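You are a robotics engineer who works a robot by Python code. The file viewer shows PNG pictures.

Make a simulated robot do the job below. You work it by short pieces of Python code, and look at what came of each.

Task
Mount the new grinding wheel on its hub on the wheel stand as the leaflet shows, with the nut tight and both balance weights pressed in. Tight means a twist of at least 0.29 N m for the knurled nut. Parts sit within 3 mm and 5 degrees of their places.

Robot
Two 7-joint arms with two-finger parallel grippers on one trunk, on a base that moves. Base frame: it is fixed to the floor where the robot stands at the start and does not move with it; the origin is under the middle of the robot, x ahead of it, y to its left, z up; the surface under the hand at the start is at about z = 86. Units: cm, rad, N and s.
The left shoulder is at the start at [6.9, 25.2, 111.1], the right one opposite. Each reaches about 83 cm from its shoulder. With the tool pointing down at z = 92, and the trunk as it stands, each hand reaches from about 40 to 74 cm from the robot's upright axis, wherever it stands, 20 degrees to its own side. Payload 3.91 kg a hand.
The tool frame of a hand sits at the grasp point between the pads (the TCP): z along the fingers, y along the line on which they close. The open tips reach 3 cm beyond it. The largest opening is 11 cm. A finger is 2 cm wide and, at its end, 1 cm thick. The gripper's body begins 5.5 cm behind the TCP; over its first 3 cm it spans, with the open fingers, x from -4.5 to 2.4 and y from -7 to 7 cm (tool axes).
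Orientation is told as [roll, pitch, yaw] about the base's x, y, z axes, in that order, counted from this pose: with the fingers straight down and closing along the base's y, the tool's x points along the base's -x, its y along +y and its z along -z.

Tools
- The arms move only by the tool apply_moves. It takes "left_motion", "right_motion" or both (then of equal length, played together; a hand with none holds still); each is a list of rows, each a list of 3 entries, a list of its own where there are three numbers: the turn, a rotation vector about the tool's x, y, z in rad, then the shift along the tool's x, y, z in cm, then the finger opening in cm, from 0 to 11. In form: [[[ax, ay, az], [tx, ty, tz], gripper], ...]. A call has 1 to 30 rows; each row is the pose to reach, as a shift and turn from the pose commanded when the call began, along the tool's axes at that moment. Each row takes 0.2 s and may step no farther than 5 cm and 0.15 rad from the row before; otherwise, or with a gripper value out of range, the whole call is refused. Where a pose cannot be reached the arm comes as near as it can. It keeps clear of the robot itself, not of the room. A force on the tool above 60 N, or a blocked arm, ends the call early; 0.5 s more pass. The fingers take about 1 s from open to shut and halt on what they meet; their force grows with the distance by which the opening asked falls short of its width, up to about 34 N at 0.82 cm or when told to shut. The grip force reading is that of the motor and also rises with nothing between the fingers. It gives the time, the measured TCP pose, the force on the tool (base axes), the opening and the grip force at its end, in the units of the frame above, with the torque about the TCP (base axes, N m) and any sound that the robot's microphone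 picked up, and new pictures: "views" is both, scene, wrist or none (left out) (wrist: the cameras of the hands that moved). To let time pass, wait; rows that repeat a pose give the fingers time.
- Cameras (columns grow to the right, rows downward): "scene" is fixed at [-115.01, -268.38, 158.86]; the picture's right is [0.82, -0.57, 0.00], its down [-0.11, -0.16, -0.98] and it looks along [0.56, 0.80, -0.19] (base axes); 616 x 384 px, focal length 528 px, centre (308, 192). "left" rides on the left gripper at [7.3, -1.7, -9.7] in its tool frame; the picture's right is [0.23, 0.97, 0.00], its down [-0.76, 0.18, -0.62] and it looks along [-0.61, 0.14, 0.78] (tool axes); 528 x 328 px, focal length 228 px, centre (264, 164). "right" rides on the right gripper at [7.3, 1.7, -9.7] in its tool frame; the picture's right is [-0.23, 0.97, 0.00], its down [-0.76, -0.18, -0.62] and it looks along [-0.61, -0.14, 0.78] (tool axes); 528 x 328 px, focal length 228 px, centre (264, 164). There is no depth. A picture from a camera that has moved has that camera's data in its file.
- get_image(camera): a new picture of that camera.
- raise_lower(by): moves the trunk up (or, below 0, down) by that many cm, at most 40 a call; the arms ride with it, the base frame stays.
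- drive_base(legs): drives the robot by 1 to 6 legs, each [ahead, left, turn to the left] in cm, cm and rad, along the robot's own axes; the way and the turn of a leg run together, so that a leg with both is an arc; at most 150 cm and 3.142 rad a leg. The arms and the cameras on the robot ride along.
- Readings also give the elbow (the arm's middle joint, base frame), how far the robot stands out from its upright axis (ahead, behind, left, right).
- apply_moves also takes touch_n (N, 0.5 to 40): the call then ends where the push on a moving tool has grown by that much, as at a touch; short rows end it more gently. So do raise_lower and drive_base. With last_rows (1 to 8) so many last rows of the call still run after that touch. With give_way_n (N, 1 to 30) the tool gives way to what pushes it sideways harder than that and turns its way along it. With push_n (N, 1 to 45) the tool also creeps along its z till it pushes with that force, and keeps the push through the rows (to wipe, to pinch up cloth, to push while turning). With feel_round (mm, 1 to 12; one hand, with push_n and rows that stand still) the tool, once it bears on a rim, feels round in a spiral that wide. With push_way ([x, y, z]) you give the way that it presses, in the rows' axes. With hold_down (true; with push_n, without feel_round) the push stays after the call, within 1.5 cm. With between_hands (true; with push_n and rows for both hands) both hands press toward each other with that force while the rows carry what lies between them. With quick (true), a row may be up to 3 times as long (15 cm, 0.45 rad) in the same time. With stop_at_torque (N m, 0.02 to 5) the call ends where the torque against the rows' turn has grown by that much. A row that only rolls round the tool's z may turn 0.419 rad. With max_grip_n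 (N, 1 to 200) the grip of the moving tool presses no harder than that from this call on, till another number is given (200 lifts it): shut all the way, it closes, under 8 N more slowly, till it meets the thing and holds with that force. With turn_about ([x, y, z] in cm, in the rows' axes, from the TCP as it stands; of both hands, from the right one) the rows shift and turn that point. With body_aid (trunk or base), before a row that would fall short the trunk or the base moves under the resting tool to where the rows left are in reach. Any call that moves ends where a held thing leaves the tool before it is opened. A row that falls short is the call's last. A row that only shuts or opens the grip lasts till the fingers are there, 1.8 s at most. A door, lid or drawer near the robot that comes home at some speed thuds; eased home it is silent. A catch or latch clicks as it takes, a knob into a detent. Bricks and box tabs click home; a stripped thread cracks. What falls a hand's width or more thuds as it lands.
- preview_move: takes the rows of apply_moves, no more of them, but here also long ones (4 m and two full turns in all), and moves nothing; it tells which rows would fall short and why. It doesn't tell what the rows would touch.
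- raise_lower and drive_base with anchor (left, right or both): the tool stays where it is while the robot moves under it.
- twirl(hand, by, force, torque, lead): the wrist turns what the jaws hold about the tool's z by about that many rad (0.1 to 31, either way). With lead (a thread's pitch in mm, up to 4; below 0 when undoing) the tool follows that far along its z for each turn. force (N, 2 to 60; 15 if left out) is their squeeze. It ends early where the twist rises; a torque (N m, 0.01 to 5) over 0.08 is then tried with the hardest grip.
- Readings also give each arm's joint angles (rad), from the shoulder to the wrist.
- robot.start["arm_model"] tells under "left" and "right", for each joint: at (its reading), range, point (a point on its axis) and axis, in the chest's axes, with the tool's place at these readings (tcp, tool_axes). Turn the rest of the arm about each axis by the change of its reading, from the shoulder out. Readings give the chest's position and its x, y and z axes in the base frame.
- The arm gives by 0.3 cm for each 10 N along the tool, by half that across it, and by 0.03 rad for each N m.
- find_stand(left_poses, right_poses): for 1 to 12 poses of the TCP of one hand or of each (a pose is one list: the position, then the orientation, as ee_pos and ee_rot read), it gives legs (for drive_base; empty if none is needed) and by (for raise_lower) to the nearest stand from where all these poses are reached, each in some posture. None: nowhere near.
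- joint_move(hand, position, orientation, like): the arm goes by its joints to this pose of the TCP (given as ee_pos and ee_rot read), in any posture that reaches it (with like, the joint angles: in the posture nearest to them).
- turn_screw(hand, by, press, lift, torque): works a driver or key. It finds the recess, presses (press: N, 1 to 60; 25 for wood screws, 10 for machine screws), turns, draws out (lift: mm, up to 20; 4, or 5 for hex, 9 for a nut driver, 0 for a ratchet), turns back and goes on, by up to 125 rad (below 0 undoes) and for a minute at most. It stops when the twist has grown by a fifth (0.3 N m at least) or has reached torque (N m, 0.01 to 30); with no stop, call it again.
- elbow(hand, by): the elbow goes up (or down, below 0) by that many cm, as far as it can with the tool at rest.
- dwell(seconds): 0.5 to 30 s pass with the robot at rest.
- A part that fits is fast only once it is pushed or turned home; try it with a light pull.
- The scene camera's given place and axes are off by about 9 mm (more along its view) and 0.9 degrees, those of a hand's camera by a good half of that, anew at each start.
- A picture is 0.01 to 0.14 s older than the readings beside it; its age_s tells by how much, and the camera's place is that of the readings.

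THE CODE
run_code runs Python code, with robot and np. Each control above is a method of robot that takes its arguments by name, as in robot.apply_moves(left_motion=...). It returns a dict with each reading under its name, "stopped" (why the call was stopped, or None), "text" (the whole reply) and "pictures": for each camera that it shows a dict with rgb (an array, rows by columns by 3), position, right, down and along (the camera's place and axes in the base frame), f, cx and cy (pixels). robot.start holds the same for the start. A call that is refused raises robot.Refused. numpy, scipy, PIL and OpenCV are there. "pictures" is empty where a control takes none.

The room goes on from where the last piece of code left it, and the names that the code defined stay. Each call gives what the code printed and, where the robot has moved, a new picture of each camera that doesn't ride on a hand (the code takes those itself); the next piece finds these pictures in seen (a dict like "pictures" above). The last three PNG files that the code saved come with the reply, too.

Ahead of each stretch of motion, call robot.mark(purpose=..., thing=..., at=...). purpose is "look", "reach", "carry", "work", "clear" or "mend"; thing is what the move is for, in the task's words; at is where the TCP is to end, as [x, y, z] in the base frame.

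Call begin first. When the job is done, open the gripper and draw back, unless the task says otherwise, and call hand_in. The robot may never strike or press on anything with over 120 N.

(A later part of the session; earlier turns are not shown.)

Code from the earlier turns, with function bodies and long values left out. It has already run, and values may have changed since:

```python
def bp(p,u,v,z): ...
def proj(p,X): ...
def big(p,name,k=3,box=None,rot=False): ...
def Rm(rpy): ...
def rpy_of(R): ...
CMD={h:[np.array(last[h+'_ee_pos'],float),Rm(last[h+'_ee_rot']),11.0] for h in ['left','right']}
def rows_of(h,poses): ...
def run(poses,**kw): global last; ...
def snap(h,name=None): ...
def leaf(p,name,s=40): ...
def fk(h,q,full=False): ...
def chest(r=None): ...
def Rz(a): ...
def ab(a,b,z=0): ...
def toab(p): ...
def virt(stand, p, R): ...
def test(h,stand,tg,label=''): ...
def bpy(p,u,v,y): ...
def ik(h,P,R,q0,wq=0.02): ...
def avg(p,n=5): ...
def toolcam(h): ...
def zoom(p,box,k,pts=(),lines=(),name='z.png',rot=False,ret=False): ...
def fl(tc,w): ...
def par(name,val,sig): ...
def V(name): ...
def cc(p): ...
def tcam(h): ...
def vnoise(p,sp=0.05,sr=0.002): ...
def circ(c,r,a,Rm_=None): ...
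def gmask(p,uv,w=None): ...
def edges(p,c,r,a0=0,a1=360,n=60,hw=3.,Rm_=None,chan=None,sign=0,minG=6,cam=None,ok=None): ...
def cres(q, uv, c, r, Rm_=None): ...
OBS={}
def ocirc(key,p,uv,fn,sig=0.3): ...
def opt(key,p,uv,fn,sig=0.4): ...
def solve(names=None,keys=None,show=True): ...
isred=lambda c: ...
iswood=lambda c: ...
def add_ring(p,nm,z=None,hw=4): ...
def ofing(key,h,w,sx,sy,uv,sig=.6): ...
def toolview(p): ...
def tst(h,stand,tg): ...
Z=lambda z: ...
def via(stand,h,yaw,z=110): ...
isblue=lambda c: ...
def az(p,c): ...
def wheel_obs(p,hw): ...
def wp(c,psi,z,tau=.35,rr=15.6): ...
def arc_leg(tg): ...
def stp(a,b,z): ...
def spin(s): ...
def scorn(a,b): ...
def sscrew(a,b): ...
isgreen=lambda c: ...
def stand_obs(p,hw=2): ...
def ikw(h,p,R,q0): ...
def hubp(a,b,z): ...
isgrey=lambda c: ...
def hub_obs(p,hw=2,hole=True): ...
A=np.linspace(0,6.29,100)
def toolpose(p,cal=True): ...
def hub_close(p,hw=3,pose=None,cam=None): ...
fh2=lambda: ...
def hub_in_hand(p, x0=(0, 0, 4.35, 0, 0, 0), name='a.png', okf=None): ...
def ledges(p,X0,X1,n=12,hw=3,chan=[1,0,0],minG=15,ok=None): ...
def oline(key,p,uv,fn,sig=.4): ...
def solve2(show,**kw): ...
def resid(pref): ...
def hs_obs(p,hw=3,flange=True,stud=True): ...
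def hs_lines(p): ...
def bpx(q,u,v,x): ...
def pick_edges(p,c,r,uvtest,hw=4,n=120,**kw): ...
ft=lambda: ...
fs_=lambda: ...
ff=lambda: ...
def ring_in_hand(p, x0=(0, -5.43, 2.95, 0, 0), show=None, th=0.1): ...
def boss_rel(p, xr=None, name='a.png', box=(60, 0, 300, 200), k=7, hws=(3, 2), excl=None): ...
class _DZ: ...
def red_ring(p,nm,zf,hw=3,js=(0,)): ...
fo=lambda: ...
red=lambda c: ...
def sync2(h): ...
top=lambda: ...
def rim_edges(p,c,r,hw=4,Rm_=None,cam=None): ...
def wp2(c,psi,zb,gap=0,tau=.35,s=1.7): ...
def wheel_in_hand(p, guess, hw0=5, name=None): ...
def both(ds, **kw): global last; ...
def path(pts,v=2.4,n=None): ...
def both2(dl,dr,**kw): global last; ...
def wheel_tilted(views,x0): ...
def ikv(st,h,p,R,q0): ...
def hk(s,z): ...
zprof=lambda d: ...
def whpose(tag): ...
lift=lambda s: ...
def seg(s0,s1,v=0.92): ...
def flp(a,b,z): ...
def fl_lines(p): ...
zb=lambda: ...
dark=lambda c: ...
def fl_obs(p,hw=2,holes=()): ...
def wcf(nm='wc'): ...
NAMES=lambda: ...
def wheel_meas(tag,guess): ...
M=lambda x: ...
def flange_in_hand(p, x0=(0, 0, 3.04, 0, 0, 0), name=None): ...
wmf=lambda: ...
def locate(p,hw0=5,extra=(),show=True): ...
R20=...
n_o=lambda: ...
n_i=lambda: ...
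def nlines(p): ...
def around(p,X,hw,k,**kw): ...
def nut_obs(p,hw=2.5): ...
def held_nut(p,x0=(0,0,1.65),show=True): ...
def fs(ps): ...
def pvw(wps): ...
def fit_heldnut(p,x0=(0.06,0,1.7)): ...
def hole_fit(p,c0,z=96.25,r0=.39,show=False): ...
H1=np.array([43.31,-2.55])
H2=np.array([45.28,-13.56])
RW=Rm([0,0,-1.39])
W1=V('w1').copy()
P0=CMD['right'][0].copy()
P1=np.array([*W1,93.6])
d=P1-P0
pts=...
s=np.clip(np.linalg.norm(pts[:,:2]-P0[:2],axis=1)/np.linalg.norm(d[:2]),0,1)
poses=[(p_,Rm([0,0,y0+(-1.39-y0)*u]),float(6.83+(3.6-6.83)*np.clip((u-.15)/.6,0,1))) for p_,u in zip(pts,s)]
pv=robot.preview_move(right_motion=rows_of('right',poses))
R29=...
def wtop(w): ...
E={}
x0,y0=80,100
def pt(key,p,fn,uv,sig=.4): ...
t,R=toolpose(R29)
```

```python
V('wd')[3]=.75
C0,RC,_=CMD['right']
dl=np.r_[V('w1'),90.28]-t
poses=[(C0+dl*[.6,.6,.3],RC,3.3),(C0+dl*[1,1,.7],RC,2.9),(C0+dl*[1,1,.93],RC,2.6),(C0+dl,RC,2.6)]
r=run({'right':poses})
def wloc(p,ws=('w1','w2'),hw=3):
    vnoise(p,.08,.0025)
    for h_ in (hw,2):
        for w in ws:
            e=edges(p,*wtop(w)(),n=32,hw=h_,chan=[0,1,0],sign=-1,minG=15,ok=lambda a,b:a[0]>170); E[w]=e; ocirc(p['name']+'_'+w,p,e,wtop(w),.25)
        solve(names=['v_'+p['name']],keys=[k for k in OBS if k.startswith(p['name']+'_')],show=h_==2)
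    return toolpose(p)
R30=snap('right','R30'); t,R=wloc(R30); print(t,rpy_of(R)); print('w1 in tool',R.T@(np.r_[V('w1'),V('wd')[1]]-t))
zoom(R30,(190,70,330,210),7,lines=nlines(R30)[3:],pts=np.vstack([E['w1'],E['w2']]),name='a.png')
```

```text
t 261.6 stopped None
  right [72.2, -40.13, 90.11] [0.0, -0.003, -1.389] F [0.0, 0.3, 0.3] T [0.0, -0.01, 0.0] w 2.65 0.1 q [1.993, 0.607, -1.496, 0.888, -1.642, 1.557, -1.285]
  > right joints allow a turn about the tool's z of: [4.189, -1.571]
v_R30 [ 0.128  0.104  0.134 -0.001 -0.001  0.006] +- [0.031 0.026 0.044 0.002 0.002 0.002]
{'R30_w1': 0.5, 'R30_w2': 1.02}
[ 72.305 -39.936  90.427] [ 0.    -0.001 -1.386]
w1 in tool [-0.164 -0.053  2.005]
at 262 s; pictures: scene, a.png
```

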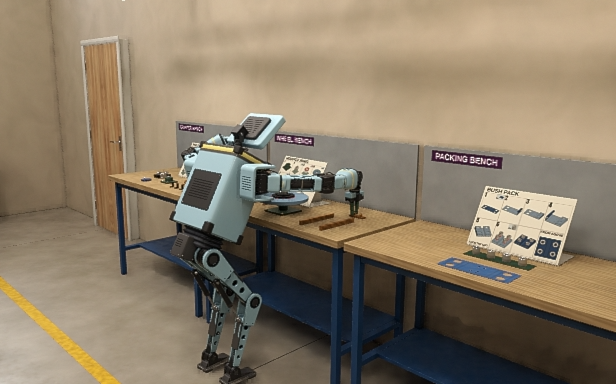

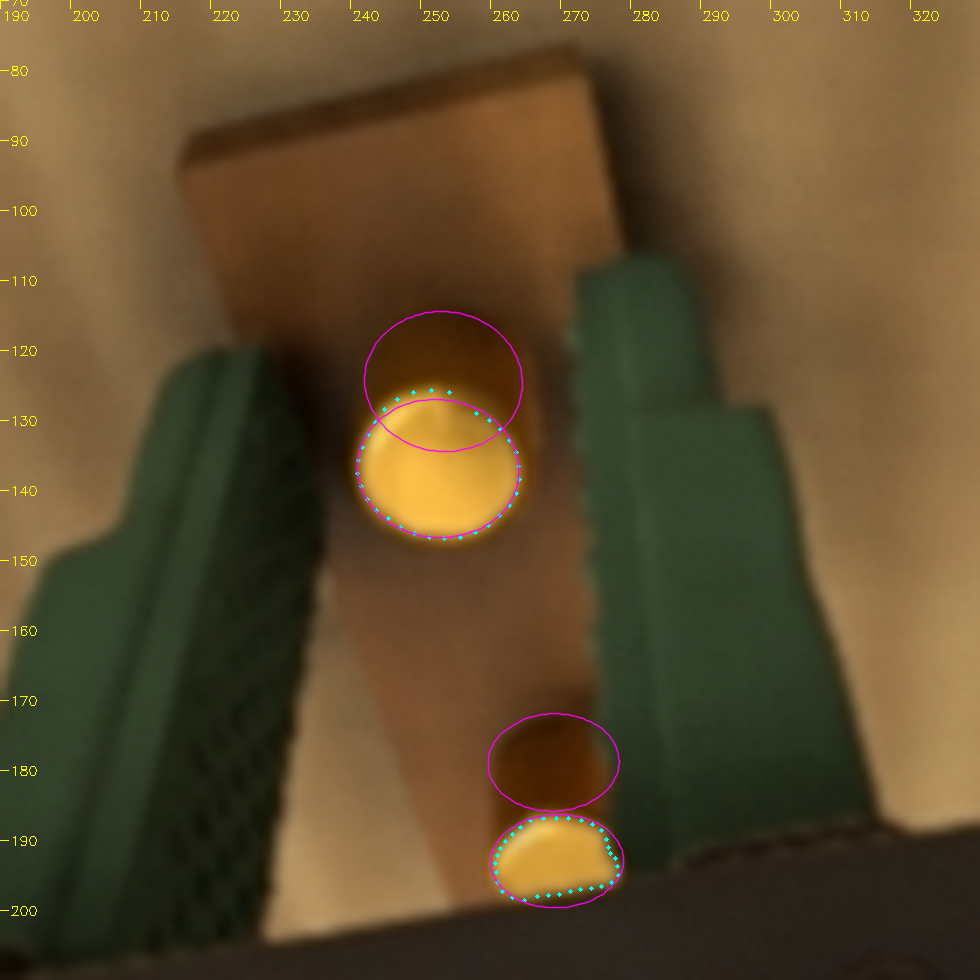

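```python
e=E['w2']; e=e[(e[:,0]<273)&(e[:,1]<196.5)]; ocirc('R30_w2',R30,e,wtop('w2'),.3)
pt('R30_h2',R30,lambda:[*V('hc')[2:],V('wd')[2]],(273,81),.6)
solve(names=['v_R30'],keys=[k for k in OBS if k.startswith('R30_')]); t,R=toolpose(R30); print(t,'w1 in tool',R.T@(np.r_[V('w1'),V('wd')[1]]-t))
r=run({'right':[(CMD['right'][0],CMD['right'][1],0.0)]})
R31=snap('right','R31')
zoom(R31,(210,90,300,170),10,name='a.png')
```

```text
v_R30 [ 0.154 -0.022 -0.002  0.001 -0.001 -0.001] +- [0.031 0.027 0.042 0.002 0.002 0.002]
{'R30_w1': 0.47, 'R30_w2': 0.16, 'R30_h2': 0.46}
[ 72.285 -40.038  90.279] w1 in tool [-0.07  -0.016  1.856]
t 262.2 stopped None
  right [72.19, -40.14, 90.11] [0.002, -0.003, -1.389] F [0.7, 0.3, 0.8] T [0.02, 0.02, -0.01] w 1.44 34.2 q [1.993, 0.607, -1.496, 0.888, -1.642, 1.557, -1.285]
  > right joints allow a turn about the tool's z of: [4.189, -1.571]
at 262 s; pictures: scene, a.png
```

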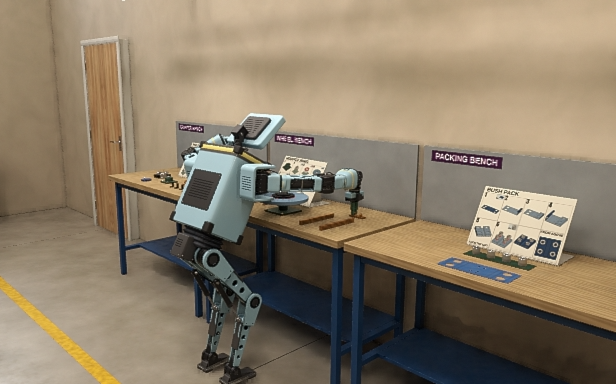

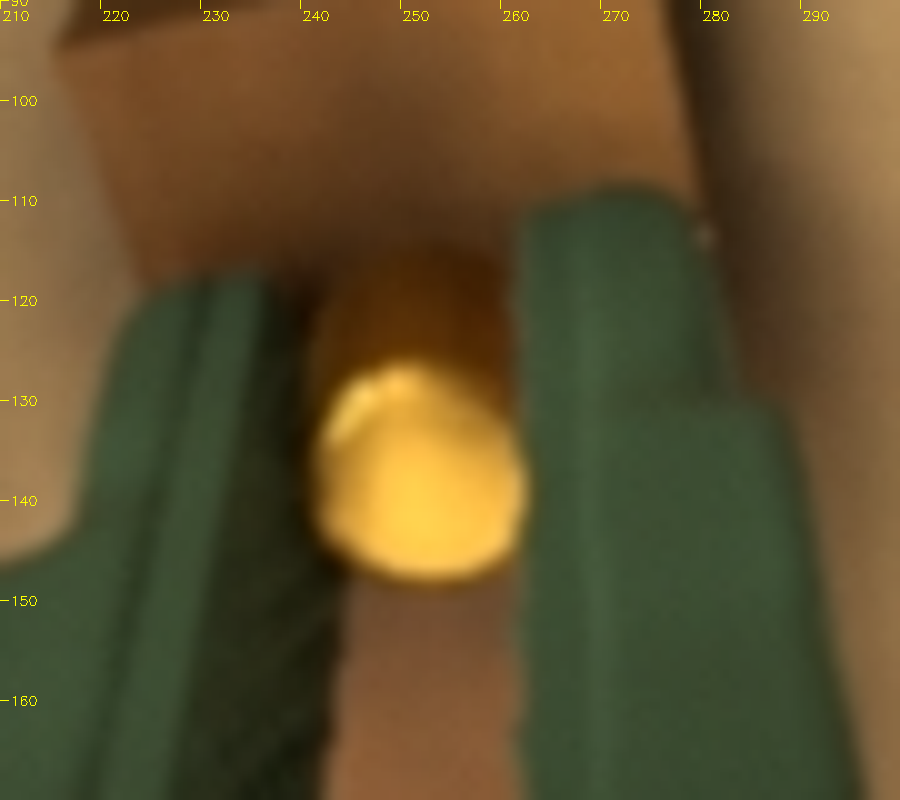

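```python
def carry_w(H):
    P0=CMD['right'][0].copy(); P1=np.array([*H,102.0]); d=P1-P0
    pts=path([P0,P0+[0,0,1.5],P0+[0,0,2.6],P0+[d[0]*.07,d[1]*.07,7],P0+[d[0]*.35,d[1]*.35,13],P0+[d[0]*.7,d[1]*.7,14.6],P1+[.9,-1.2,2.0],P1+[.1,-.1,.8],P1],v=3.2)
    pts=np.vstack([P0+[0,0,.4],pts])
    return [(p_,RW,0.) for p_ in pts]
robot.mark(purpose='carry',thing='first balance weight',at=[H1[0],H1[1],99.7])
poses=carry_w(H1); print(np.round([p_[0] for p_ in poses],1))
pv=robot.preview_move(right_motion=rows_of('right',poses)); print(len(poses),pv['text'][:300])
if 'every row' in pv['text']:
    r=run({'right':poses})
    R32=snap('right','R32'); vnoise(R32,.12,.003); t,R=locate(R32); print(t,rpy_of(R))
    q=cc(R32); tv=toolview(R32)
    pp=dict(R32); pp['rgb']=(255*(R32['rgb']/255.)**.6).astype(np.uint8)
    zoom(pp,(210,80,300,170),10,lines=[proj(q,circ([*H1,96.25],.39,A)),proj(tv,circ([-.07,0,1.86],.707,A)),proj(tv,circ([-.07,0,3.42],.75,A))],name='a.png')
    zoom(pp,(210,80,300,170),10,name='b.png'); big(R32,'c.png',2,rot=True)
```

```text
[[ 72.3 -40.1  90.5]
 [ 72.3 -40.1  91.2]
 [ 72.2 -40.1  93.2]
 [ 71.2 -38.7  95.8]
 [ 69.8 -36.9  97.7]
 [ 68.3 -35.   99.3]
 [ 66.7 -32.9 100.7]
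 [ 64.9 -30.6 101.9]
 [ 63.1 -28.3 102.8]
 [ 61.4 -26.  103.3]
 [ 59.6 -23.7 103.8]
 [ 57.8 -21.4 104.1]
 [ 56.  -19.  104.4]
 [ 54.1 -16.6 104.7]
 [ 52.3 -14.2 104.7]
 [ 50.5 -11.8 104.7]
 [ 48.5  -9.4 104.6]
 [ 46.7  -7.  104.5]
 [ 44.9  -4.7 104.2]
 [ 43.8  -3.2 103.7]
 [ 43.4  -2.6 102.6]
 [ 43.3  -2.6 102. ]]
22 every row is in reach
t 266.9 stopped None
  right [43.24, -2.53, 101.98] [0.0, -0.003, -1.389] F [-0.1, 0.1, -0.8] T [0.03, -0.02, -0.03] w 1.44 34.2 q [2.215, 0.052, -1.459, 1.538, -1.428, 1.696, -0.061]
  > right joints allow a turn about the tool's z of: [3.142, -2.967]
v_R32 [ 0.098  0.054  0.2   -0.002 -0.     0.001] +- [0.054 0.053 0.032 0.002 0.002 0.003]
{'R32_rim': 0.27}
rim pts 79
[ 43.404  -2.456 102.261] [-0.    -0.004 -1.391]
at 267 s; pictures: scene, a.png, b.png, c.png
```

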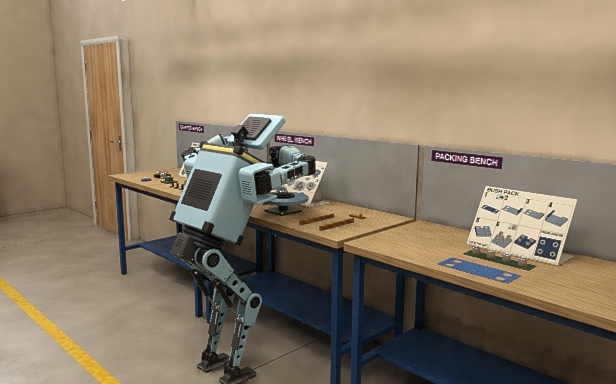

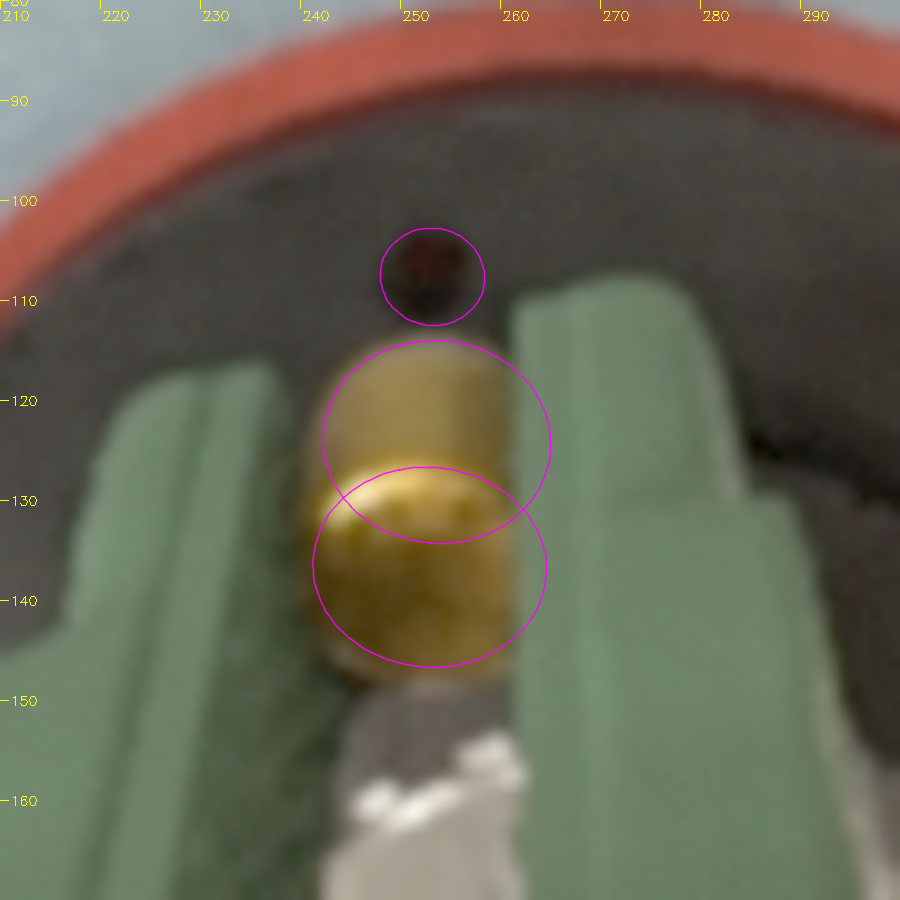

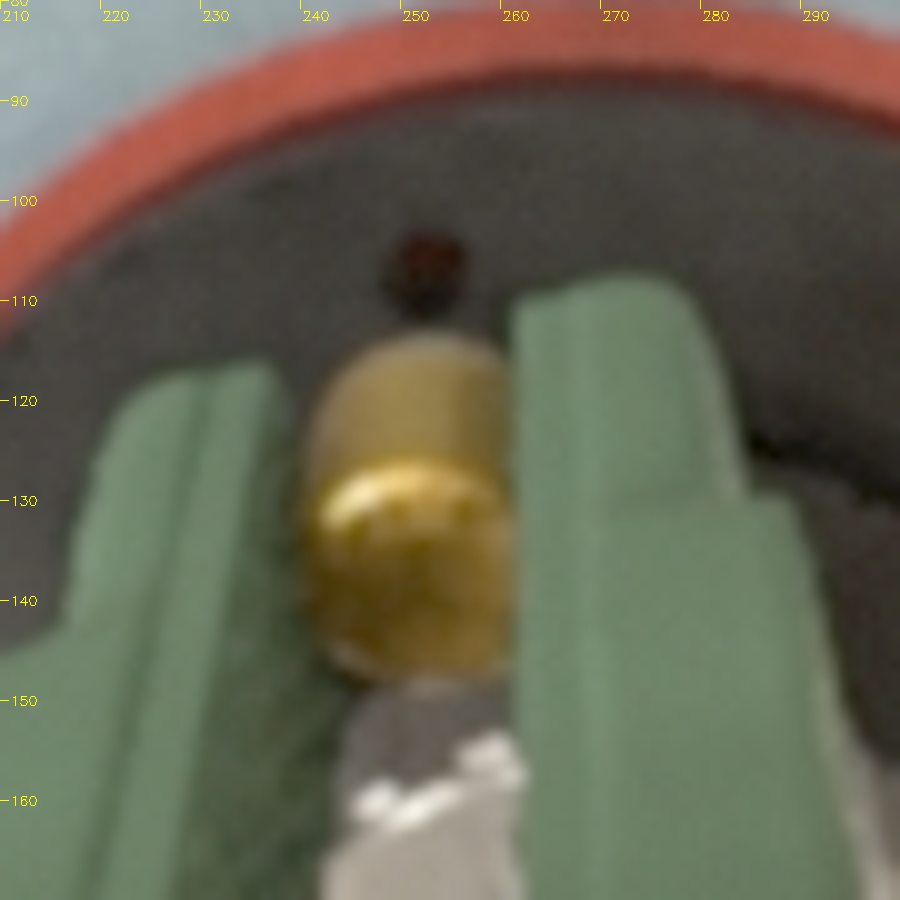

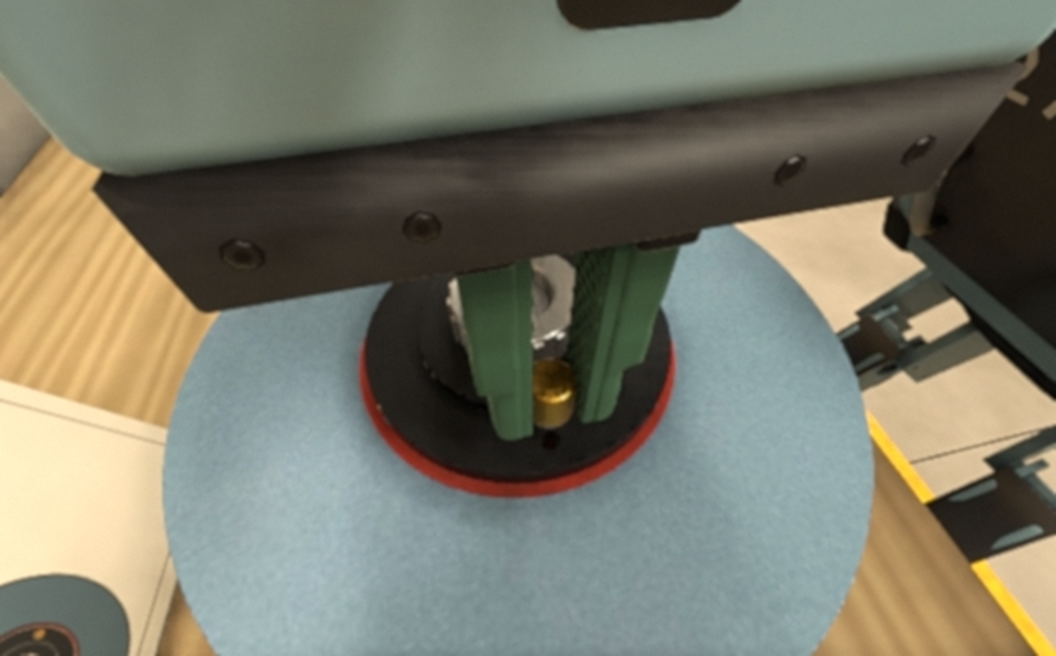

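```python
xw=np.array([-.07,-.03,3.42])
hole=bp(q,252.7,107.2,96.25); print('hole',hole,'in tool',R.T@(hole-t))
dxy=hole-(t+R@xw); dxy[2]=0; print(dxy)
C0,RC,_=CMD['right']
poses=[(C0+dxy*min(1,dz/.8)+[0,0,-dz],RC,0.) for dz in (.4,.8,1.2,1.5,1.75,2.0,2.2,2.4,2.6,2.8)]
r=run({'right':poses},touch_n=5)
print([l for l in r['text'].split('\n') if not l.startswith(('left_','right_','chest','stands','trunk'))])
R33=snap('right','R33'); vnoise(R33,.12,.003); t,R=locate(R33); print(t,rpy_of(R),'shoulder at',t+R@xw)
pp=dict(R33); pp['rgb']=(255*(R33['rgb']/255.)**.6).astype(np.uint8)
zoom(pp,(210,80,300,170),10,name='b.png')
```

```text
hole [43.276 -2.51  96.25 ] in tool [-0.005 -0.133  6.011]
[-0.112  0.035  0.   ]
t 269.6 stopped stopped in row 10 (right hand): the force on the tool changed by as much as was asked; the commanded pose now lies on the row's line, as far along as the tool got
  right [43.25, -2.67, 99.53] [0.0, -0.003, -1.389] F [0.7, -1.0, -1.6] T [-0.03, 0.01, -0.01] w 1.44 33.4 q [2.176, 0.058, -1.489, 1.56, -1.464, 1.663, -0.051]
  > right joints allow a turn about the tool's z of: [3.316, -2.967]
  > heard: snap
  > stopped in row 10 (right hand): the force on the tool changed by as much as was asked; the commanded pose now lies on the row's line, as far along as the tool got
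['t: 269.6', "right joints allow a turn about the tool's z of: [3.316, -2.967]", 'robot x, y, heading: [0.47, -17.18, 0.192]', 'heard: snap', "stopped in row 10 (right hand): the force on the tool changed by as much as was asked; the commanded pose now lies on the row's line, as far along as the tool got"]
v_R33 [ 0.09  -0.005  0.083 -0.001 -0.001  0.001] +- [0.048 0.047 0.029 0.002 0.001 0.003]
{'R33_rim': 0.18}
rim pts 75
[43.291 -2.507 99.58 ] [-0.    -0.002 -1.39 ] shoulder at [43.274 -2.589 96.16 ]
at 270 s; pictures: scene, b.png
```

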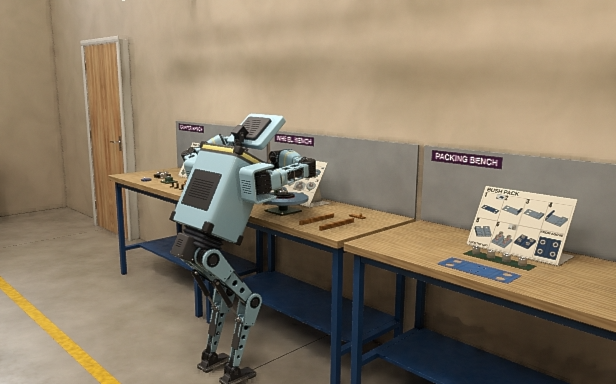

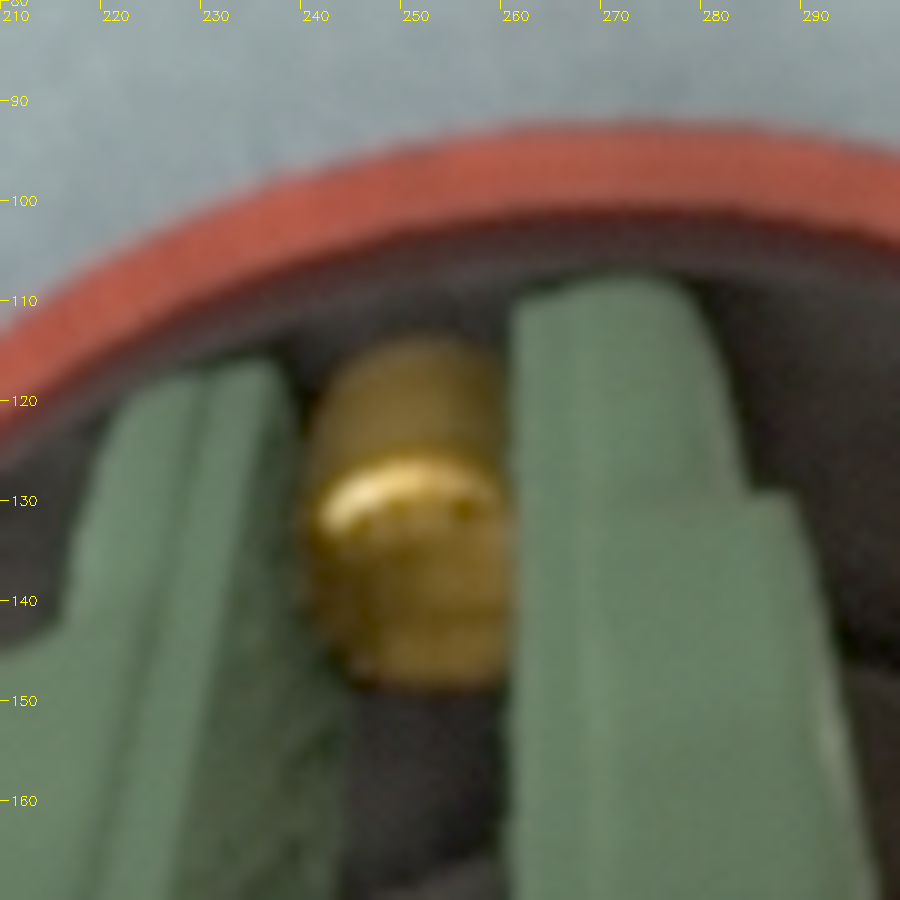

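```python
robot.mark(purpose='work',thing='first balance weight',at=[H1[0],H1[1],99.5])
def mf(r): return r.get('right_mean force'),r['right_wrist_force']
C0,RC,_=CMD['right']; C0=C0.copy()
r=run({'right':[(C0+[0,0,-dz],RC,0.) for dz in (.2,.4,.5,.5)]}); print(mf(r))
r=run({'right':[(C0+[0,0,-dz],RC,0.) for dz in (.2,-.04,-.1,-.1)]}); print(mf(r))
R34=snap('right','R34'); vnoise(R34,.12,.003); t,R=locate(R34); print(t,rpy_of(R),'shoulder at',t+R@xw)
pp=dict(R34); pp['rgb']=(255*(R34['rgb']/255.)**.6).astype(np.uint8)
zoom(pp,(210,80,300,170),10,name='b.png')
```

```text
t 270.4 stopped None
  right [43.24, -2.67, 99.53] [0.004, -0.003, -1.389] F [1.8, -1.9, 10.9] T [-0.07, 0.02, 0.01] w 1.44 34.2 q [2.176, 0.056, -1.489, 1.56, -1.466, 1.663, -0.051]
  > right joints allow a turn about the tool's z of: [3.316, -2.967]
(None, [1.8, -1.9, 10.9])
t 271.3 stopped None
  right [43.25, -2.67, 99.53] [0.002, -0.003, -1.389] F [-0.6, -0.8, -2.6] T [-0.02, 0.0, -0.02] w 1.44 34.0 q [2.176, 0.058, -1.489, 1.562, -1.464, 1.663, -0.051]
  > right joints allow a turn about the tool's z of: [3.316, -2.967]
(None, [-0.6, -0.8, -2.6])
v_R34 [ 0.079  0.004  0.071 -0.001 -0.002  0.001] +- [0.048 0.047 0.029 0.002 0.001 0.003]
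{'R34_rim': 0.31}
rim pts 78
[43.285 -2.5   99.569] [ 0.    -0.003 -1.391] shoulder at [43.271 -2.584 96.149]
at 271 s; pictures: scene, b.png
```

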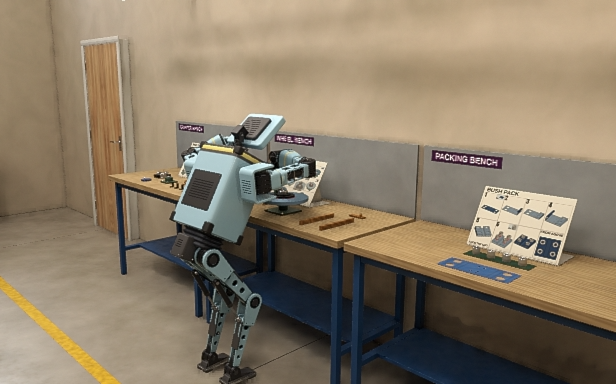

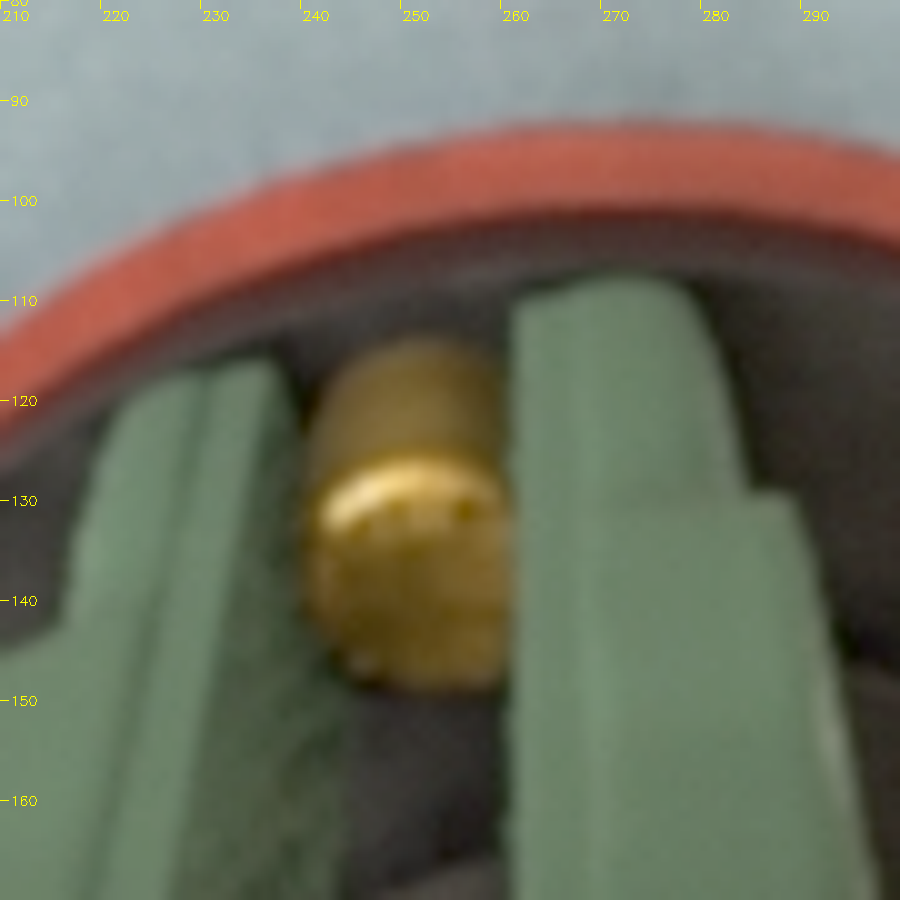

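```python
robot.mark(purpose='clear',thing='first balance weight',at=[H1[0],H1[1],103])
C0,RC,_=CMD['right']; C0=C0.copy()
r=run({'right':[(C0+[0,0,-.08],RC,3.2)]})
R35=snap('right','R35')
W2=V('w2').copy()
robot.mark(purpose='reach',thing='second balance weight',at=[W2[0],W2[1],90.3])
P0=CMD['right'][0].copy(); P1=np.array([*W2,93.0]); d=P1-P0
pts=path([P0,P0+[0,0,2.0],P0+[d[0]*.02,d[1]*.02,3.6],P0+[d[0]*.1,d[1]*.1,5.0],P0+[d[0]*.4,d[1]*.4,4.8],P0+[d[0]*.8,d[1]*.8,0],P1+[-.6,.8,2.3],P1],v=3.4)
poses=[(p_,RW,3.2) for p_ in pts]; print(np.round(pts,1))
pv=robot.preview_move(right_motion=rows_of('right',poses)); print(len(poses),pv['text'][:300])
if 'every row' in pv['text'] and r['right_grip_width']>2.8:
    r=run({'right':poses})
    R36=snap('right','R36'); t,R=wloc(R36,('w2',),hw=6); print(t,rpy_of(R)); print('w2 in tool',R.T@(np.r_[V('w2'),V('wd')[1]]-t))
    q=cc(R36)
    zoom(R36,(190,20,330,170),7,lines=nlines(R36)[5:],pts=np.vstack([E['w2'],proj(q,np.array([[*V('hc')[:2],V('wd')[2]],[*V('hc')[2:],V('wd')[2]],[*V('w1'),V('wd')[2]]]))]),name='a.png')
big(R35,'b.png',2,rot=True)
```

```text
t 271.9 stopped None
  right [43.26, -2.56, 99.74] [0.002, -0.003, -1.389] F [0.7, -0.1, -0.1] T [-0.02, -0.03, 0.0] w 3.26 0.0 q [2.178, 0.058, -1.487, 1.56, -1.464, 1.665, -0.051]
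  > right joints allow a turn about the tool's z of: [3.316, -2.967]
[[ 43.2  -2.7 100.7]
 [ 43.6  -3.2 102.8]
 [ 45.2  -5.4 104.2]
 [ 47.   -8.  104.5]
 [ 48.8 -10.5 104.5]
 [ 50.6 -13.1 104.5]
 [ 52.4 -15.7 104.4]
 [ 54.3 -18.3 104.4]
 [ 56.1 -20.8 104.3]
 [ 57.9 -23.4 103.9]
 [ 59.7 -25.9 103.4]
 [ 61.5 -28.4 102.6]
 [ 63.2 -31.  101.7]
 [ 65.  -33.4 100.8]
 [ 66.7 -35.9  99.8]
 [ 68.5 -38.4  98.9]
 [ 70.3 -41.1  97.7]
 [ 71.9 -43.4  96.3]
 [ 72.7 -44.4  95. ]
 [ 73.  -44.9  93.6]
 [ 73.2 -45.   93. ]]
21 every row is in reach
t 276.6 stopped None
  right [72.99, -45.03, 92.87] [0.003, -0.001, -1.394] F [0.8, 0.2, -1.0] T [0.02, 0.0, 0.0] w 3.26 0.1 q [2.037, 0.649, -1.48, 0.806, -1.637, 1.602, -1.403]
  > right joints allow a turn about the tool's z of: [4.363, -1.571]
v_R36 [ 0.041  0.038  0.046  0.    -0.     0.   ] +- [0.037 0.043 0.062 0.002 0.002 0.002]
{'R36_w2': 0.35}
[ 73.032 -44.906  92.891] [ 0.003  0.003 -1.395]
w2 in tool [-0.177  0.098  4.468]
at 277 s; pictures: scene, a.png, b.png
```

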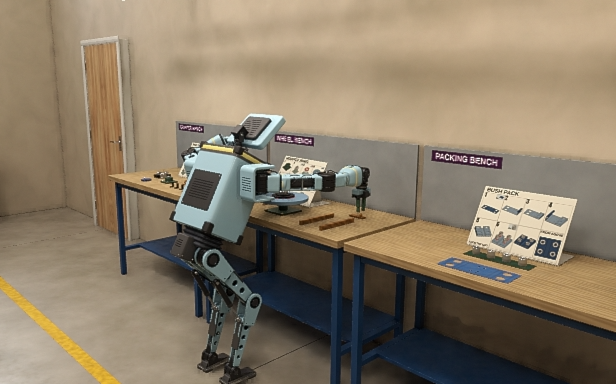

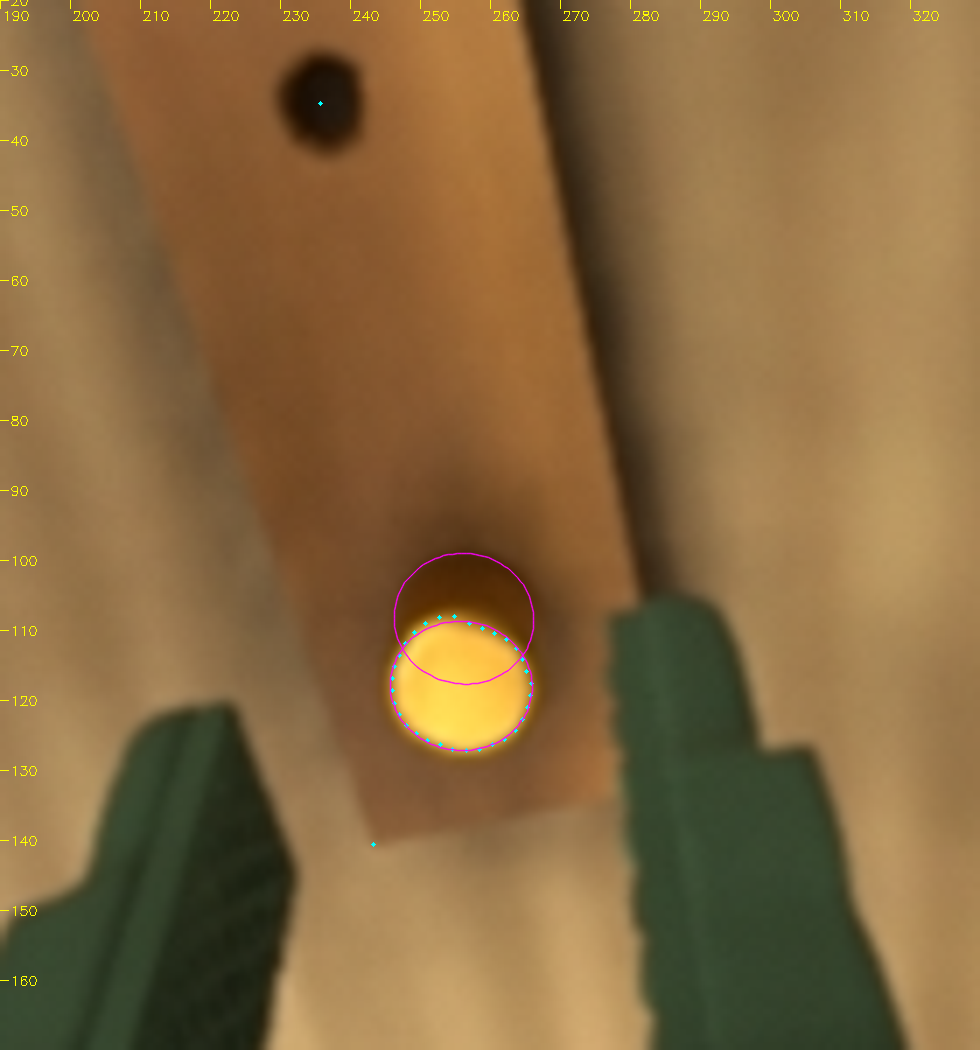

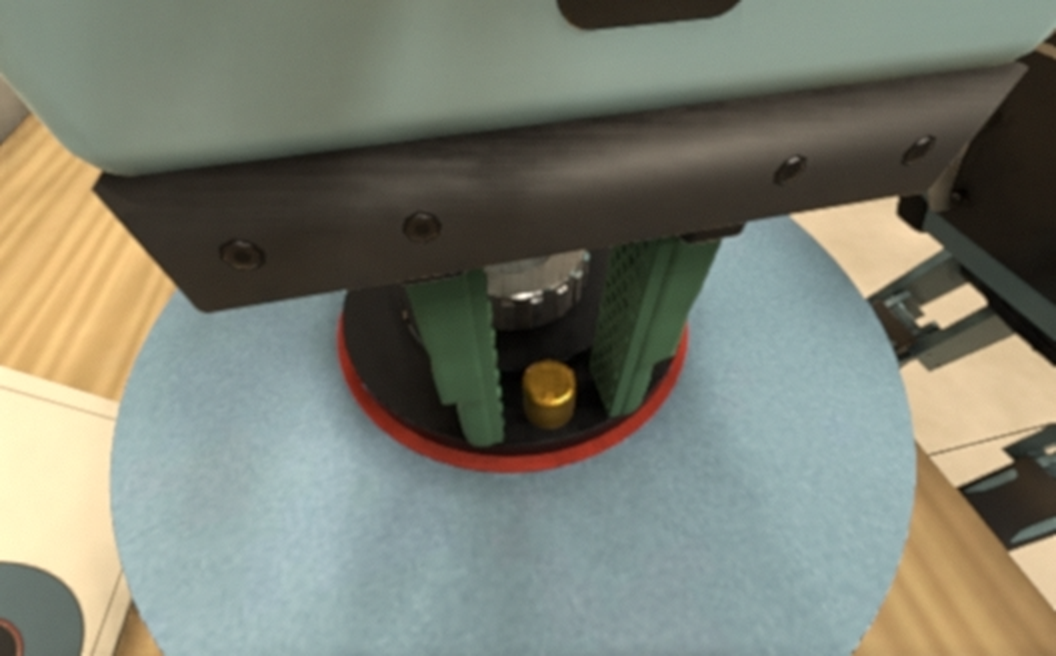

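```python
C0,RC,_=CMD['right']; C0=C0.copy()
dl=np.r_[V('w2'),90.3]-0.05*R[:,0]-t; print(dl)
poses=[(C0+dl*[.7,.7,.35],RC,2.9),(C0+dl*[1,1,.78],RC,2.6),(C0+dl,RC,2.6)]
r=run({'right':poses})
R37=snap('right','R37'); t,R=wloc(R37,('w2',),hw=5)
print(t,rpy_of(R)); xt=R.T@(np.r_[V('w2'),V('wd')[1]]-t); print('w2 in tool',xt)
q=cc(R37)
zoom(R37,(190,20,330,170),7,lines=nlines(R37)[5:],pts=np.vstack([E['w2'],proj(q,np.array([[*V('hc')[:2],V('wd')[2]],[*V('w1'),V('wd')[2]]]))]),name='a.png')
if abs(xt[0])<.25 and abs(xt[1])<.18 and 1.65<xt[2]<2.1 and abs(r['right_wrist_force'][2])<2:
    r=run({'right':[(CMD['right'][0],CMD['right'][1],0.0)]})
    R38=snap('right','R38'); zoom(R38,(210,90,300,170),10,name='b.png')
```

```text
[ 0.146 -0.192 -2.591]
t 277.7 stopped None
  right [73.04, -45.27, 90.37] [0.003, -0.001, -1.394] F [-0.1, -0.2, -0.1] T [-0.02, -0.01, 0.02] w 2.64 0.0 q [1.995, 0.646, -1.484, 0.796, -1.642, 1.559, -1.412]
  > right joints allow a turn about the tool's z of: [4.363, -1.571]
v_R37 [ 0.044  0.062  0.101 -0.     0.     0.   ] +- [0.033 0.041 0.056 0.002 0.002 0.002]
{'R37_w2': 0.54}
[ 73.094 -45.035  90.432] [ 0.002  0.004 -1.397]
w2 in tool [-0.032  0.068  2.01 ]
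t 278.2 stopped None
  right [73.09, -45.25, 90.32] [0.004, -0.001, -1.394] F [2.2, 1.8, 0.5] T [0.02, -0.07, 0.02] w 1.44 34.2 q [1.997, 0.646, -1.484, 0.794, -1.644, 1.559, -1.412]
  > right joints allow a turn about the tool's z of: [4.363, -1.571]
at 278 s; pictures: scene, a.png, b.png
```

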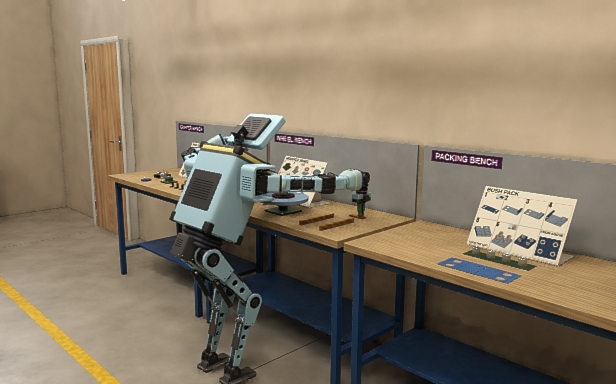

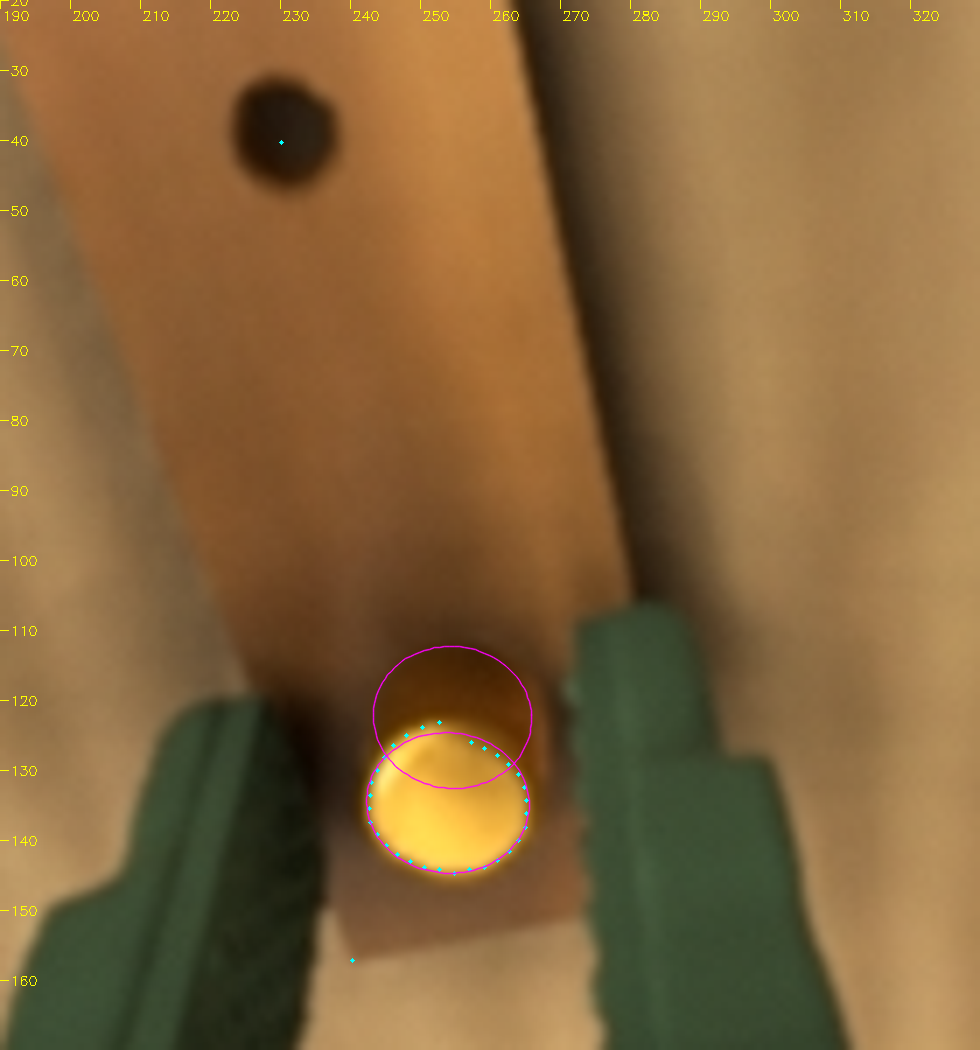

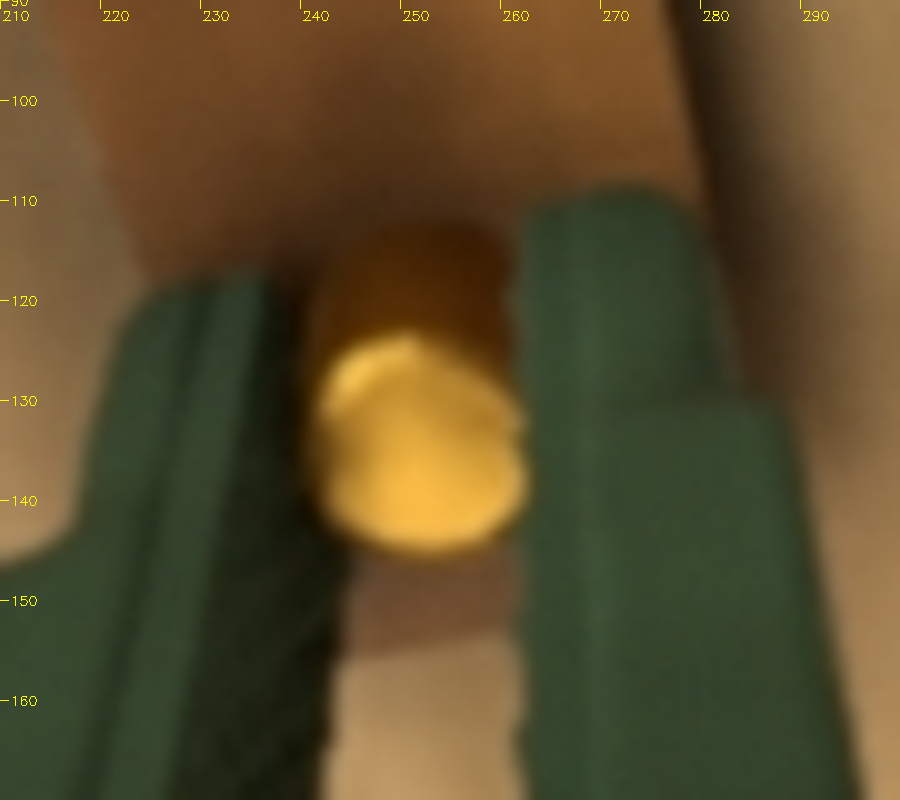

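```python
robot.mark(purpose='carry',thing='second balance weight',at=[H2[0],H2[1],99.8])
P0=CMD['right'][0].copy(); P1=np.array([*H2,102.15]); d=P1-P0
pts=path([P0,P0+[0,0,1.5],P0+[0,0,2.6],P0+[d[0]*.08,d[1]*.08,6.6],P0+[d[0]*.38,d[1]*.38,11.6],P0+[d[0]*.72,d[1]*.72,13.2],P1+[1.2,-1.4,.9],P1],v=3.2)
pts=np.vstack([P0+[0,0,.4],pts]); poses=[(p_,RW,0.) for p_ in pts]; print(np.round(pts,1))
pv=robot.preview_move(right_motion=rows_of('right',poses)); print(len(poses),pv['text'][:300])
if 'every row' in pv['text']:
    r=run({'right':poses})
    R39=snap('right','R39'); vnoise(R39,.12,.003); t,R=locate(R39); print(t,rpy_of(R))
    q=cc(R39); tv=toolview(R39); xw=np.array([.03,-.03,3.56])
    pp=dict(R39); pp['rgb']=(255*(R39['rgb']/255.)**.6).astype(np.uint8)
    zoom(pp,(210,80,300,170),10,lines=[proj(q,circ([*H2,96.25],.39,A)),proj(tv,circ(xw-[0,0,1.56],.707,A)),proj(tv,circ(xw,.75,A))],name='a.png')
    zoom(pp,(210,80,300,170),10,name='b.png'); big(R39,'c.png',2,rot=True)
```

```text
[[ 73.3 -45.2  90.8]
 [ 73.3 -45.2  91.4]
 [ 73.3 -45.2  93.4]
 [ 72.1 -43.9  95.8]
 [ 70.5 -42.1  97.6]
 [ 68.9 -40.2  99. ]
 [ 67.  -38.1 100.2]
 [ 65.1 -36.  101.1]
 [ 63.2 -33.8 101.9]
 [ 61.3 -31.7 102.4]
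 [ 59.4 -29.5 102.8]
 [ 57.5 -27.3 103.2]
 [ 55.5 -25.1 103.5]
 [ 53.6 -22.9 103.6]
 [ 51.6 -20.7 103.6]
 [ 49.6 -18.5 103.5]
 [ 47.7 -16.3 103.3]
 [ 46.4 -14.9 103. ]
 [ 45.6 -14.  102.5]
 [ 45.3 -13.6 102.2]]
20 every row is in reach
t 282.6 stopped None
  right [45.13, -13.29, 102.07] [0.003, -0.001, -1.394] F [-0.2, 0.0, 0.1] T [-0.01, -0.02, 0.01] w 1.44 33.9 q [2.204, 0.375, -1.438, 1.822, -1.405, 1.714, -0.091]
  > right joints allow a turn about the tool's z of: [3.142, -2.793]
v_R39 [ 0.089  0.032  0.107  0.001 -0.002  0.   ] +- [0.073 0.077 0.02  0.002 0.002 0.003]
{'R39_rim': 0.17}
rim pts 78
[ 45.246 -13.211 102.201] [ 0.002  0.003 -1.396]
at 283 s; pictures: scene, a.png, b.png, c.png
```

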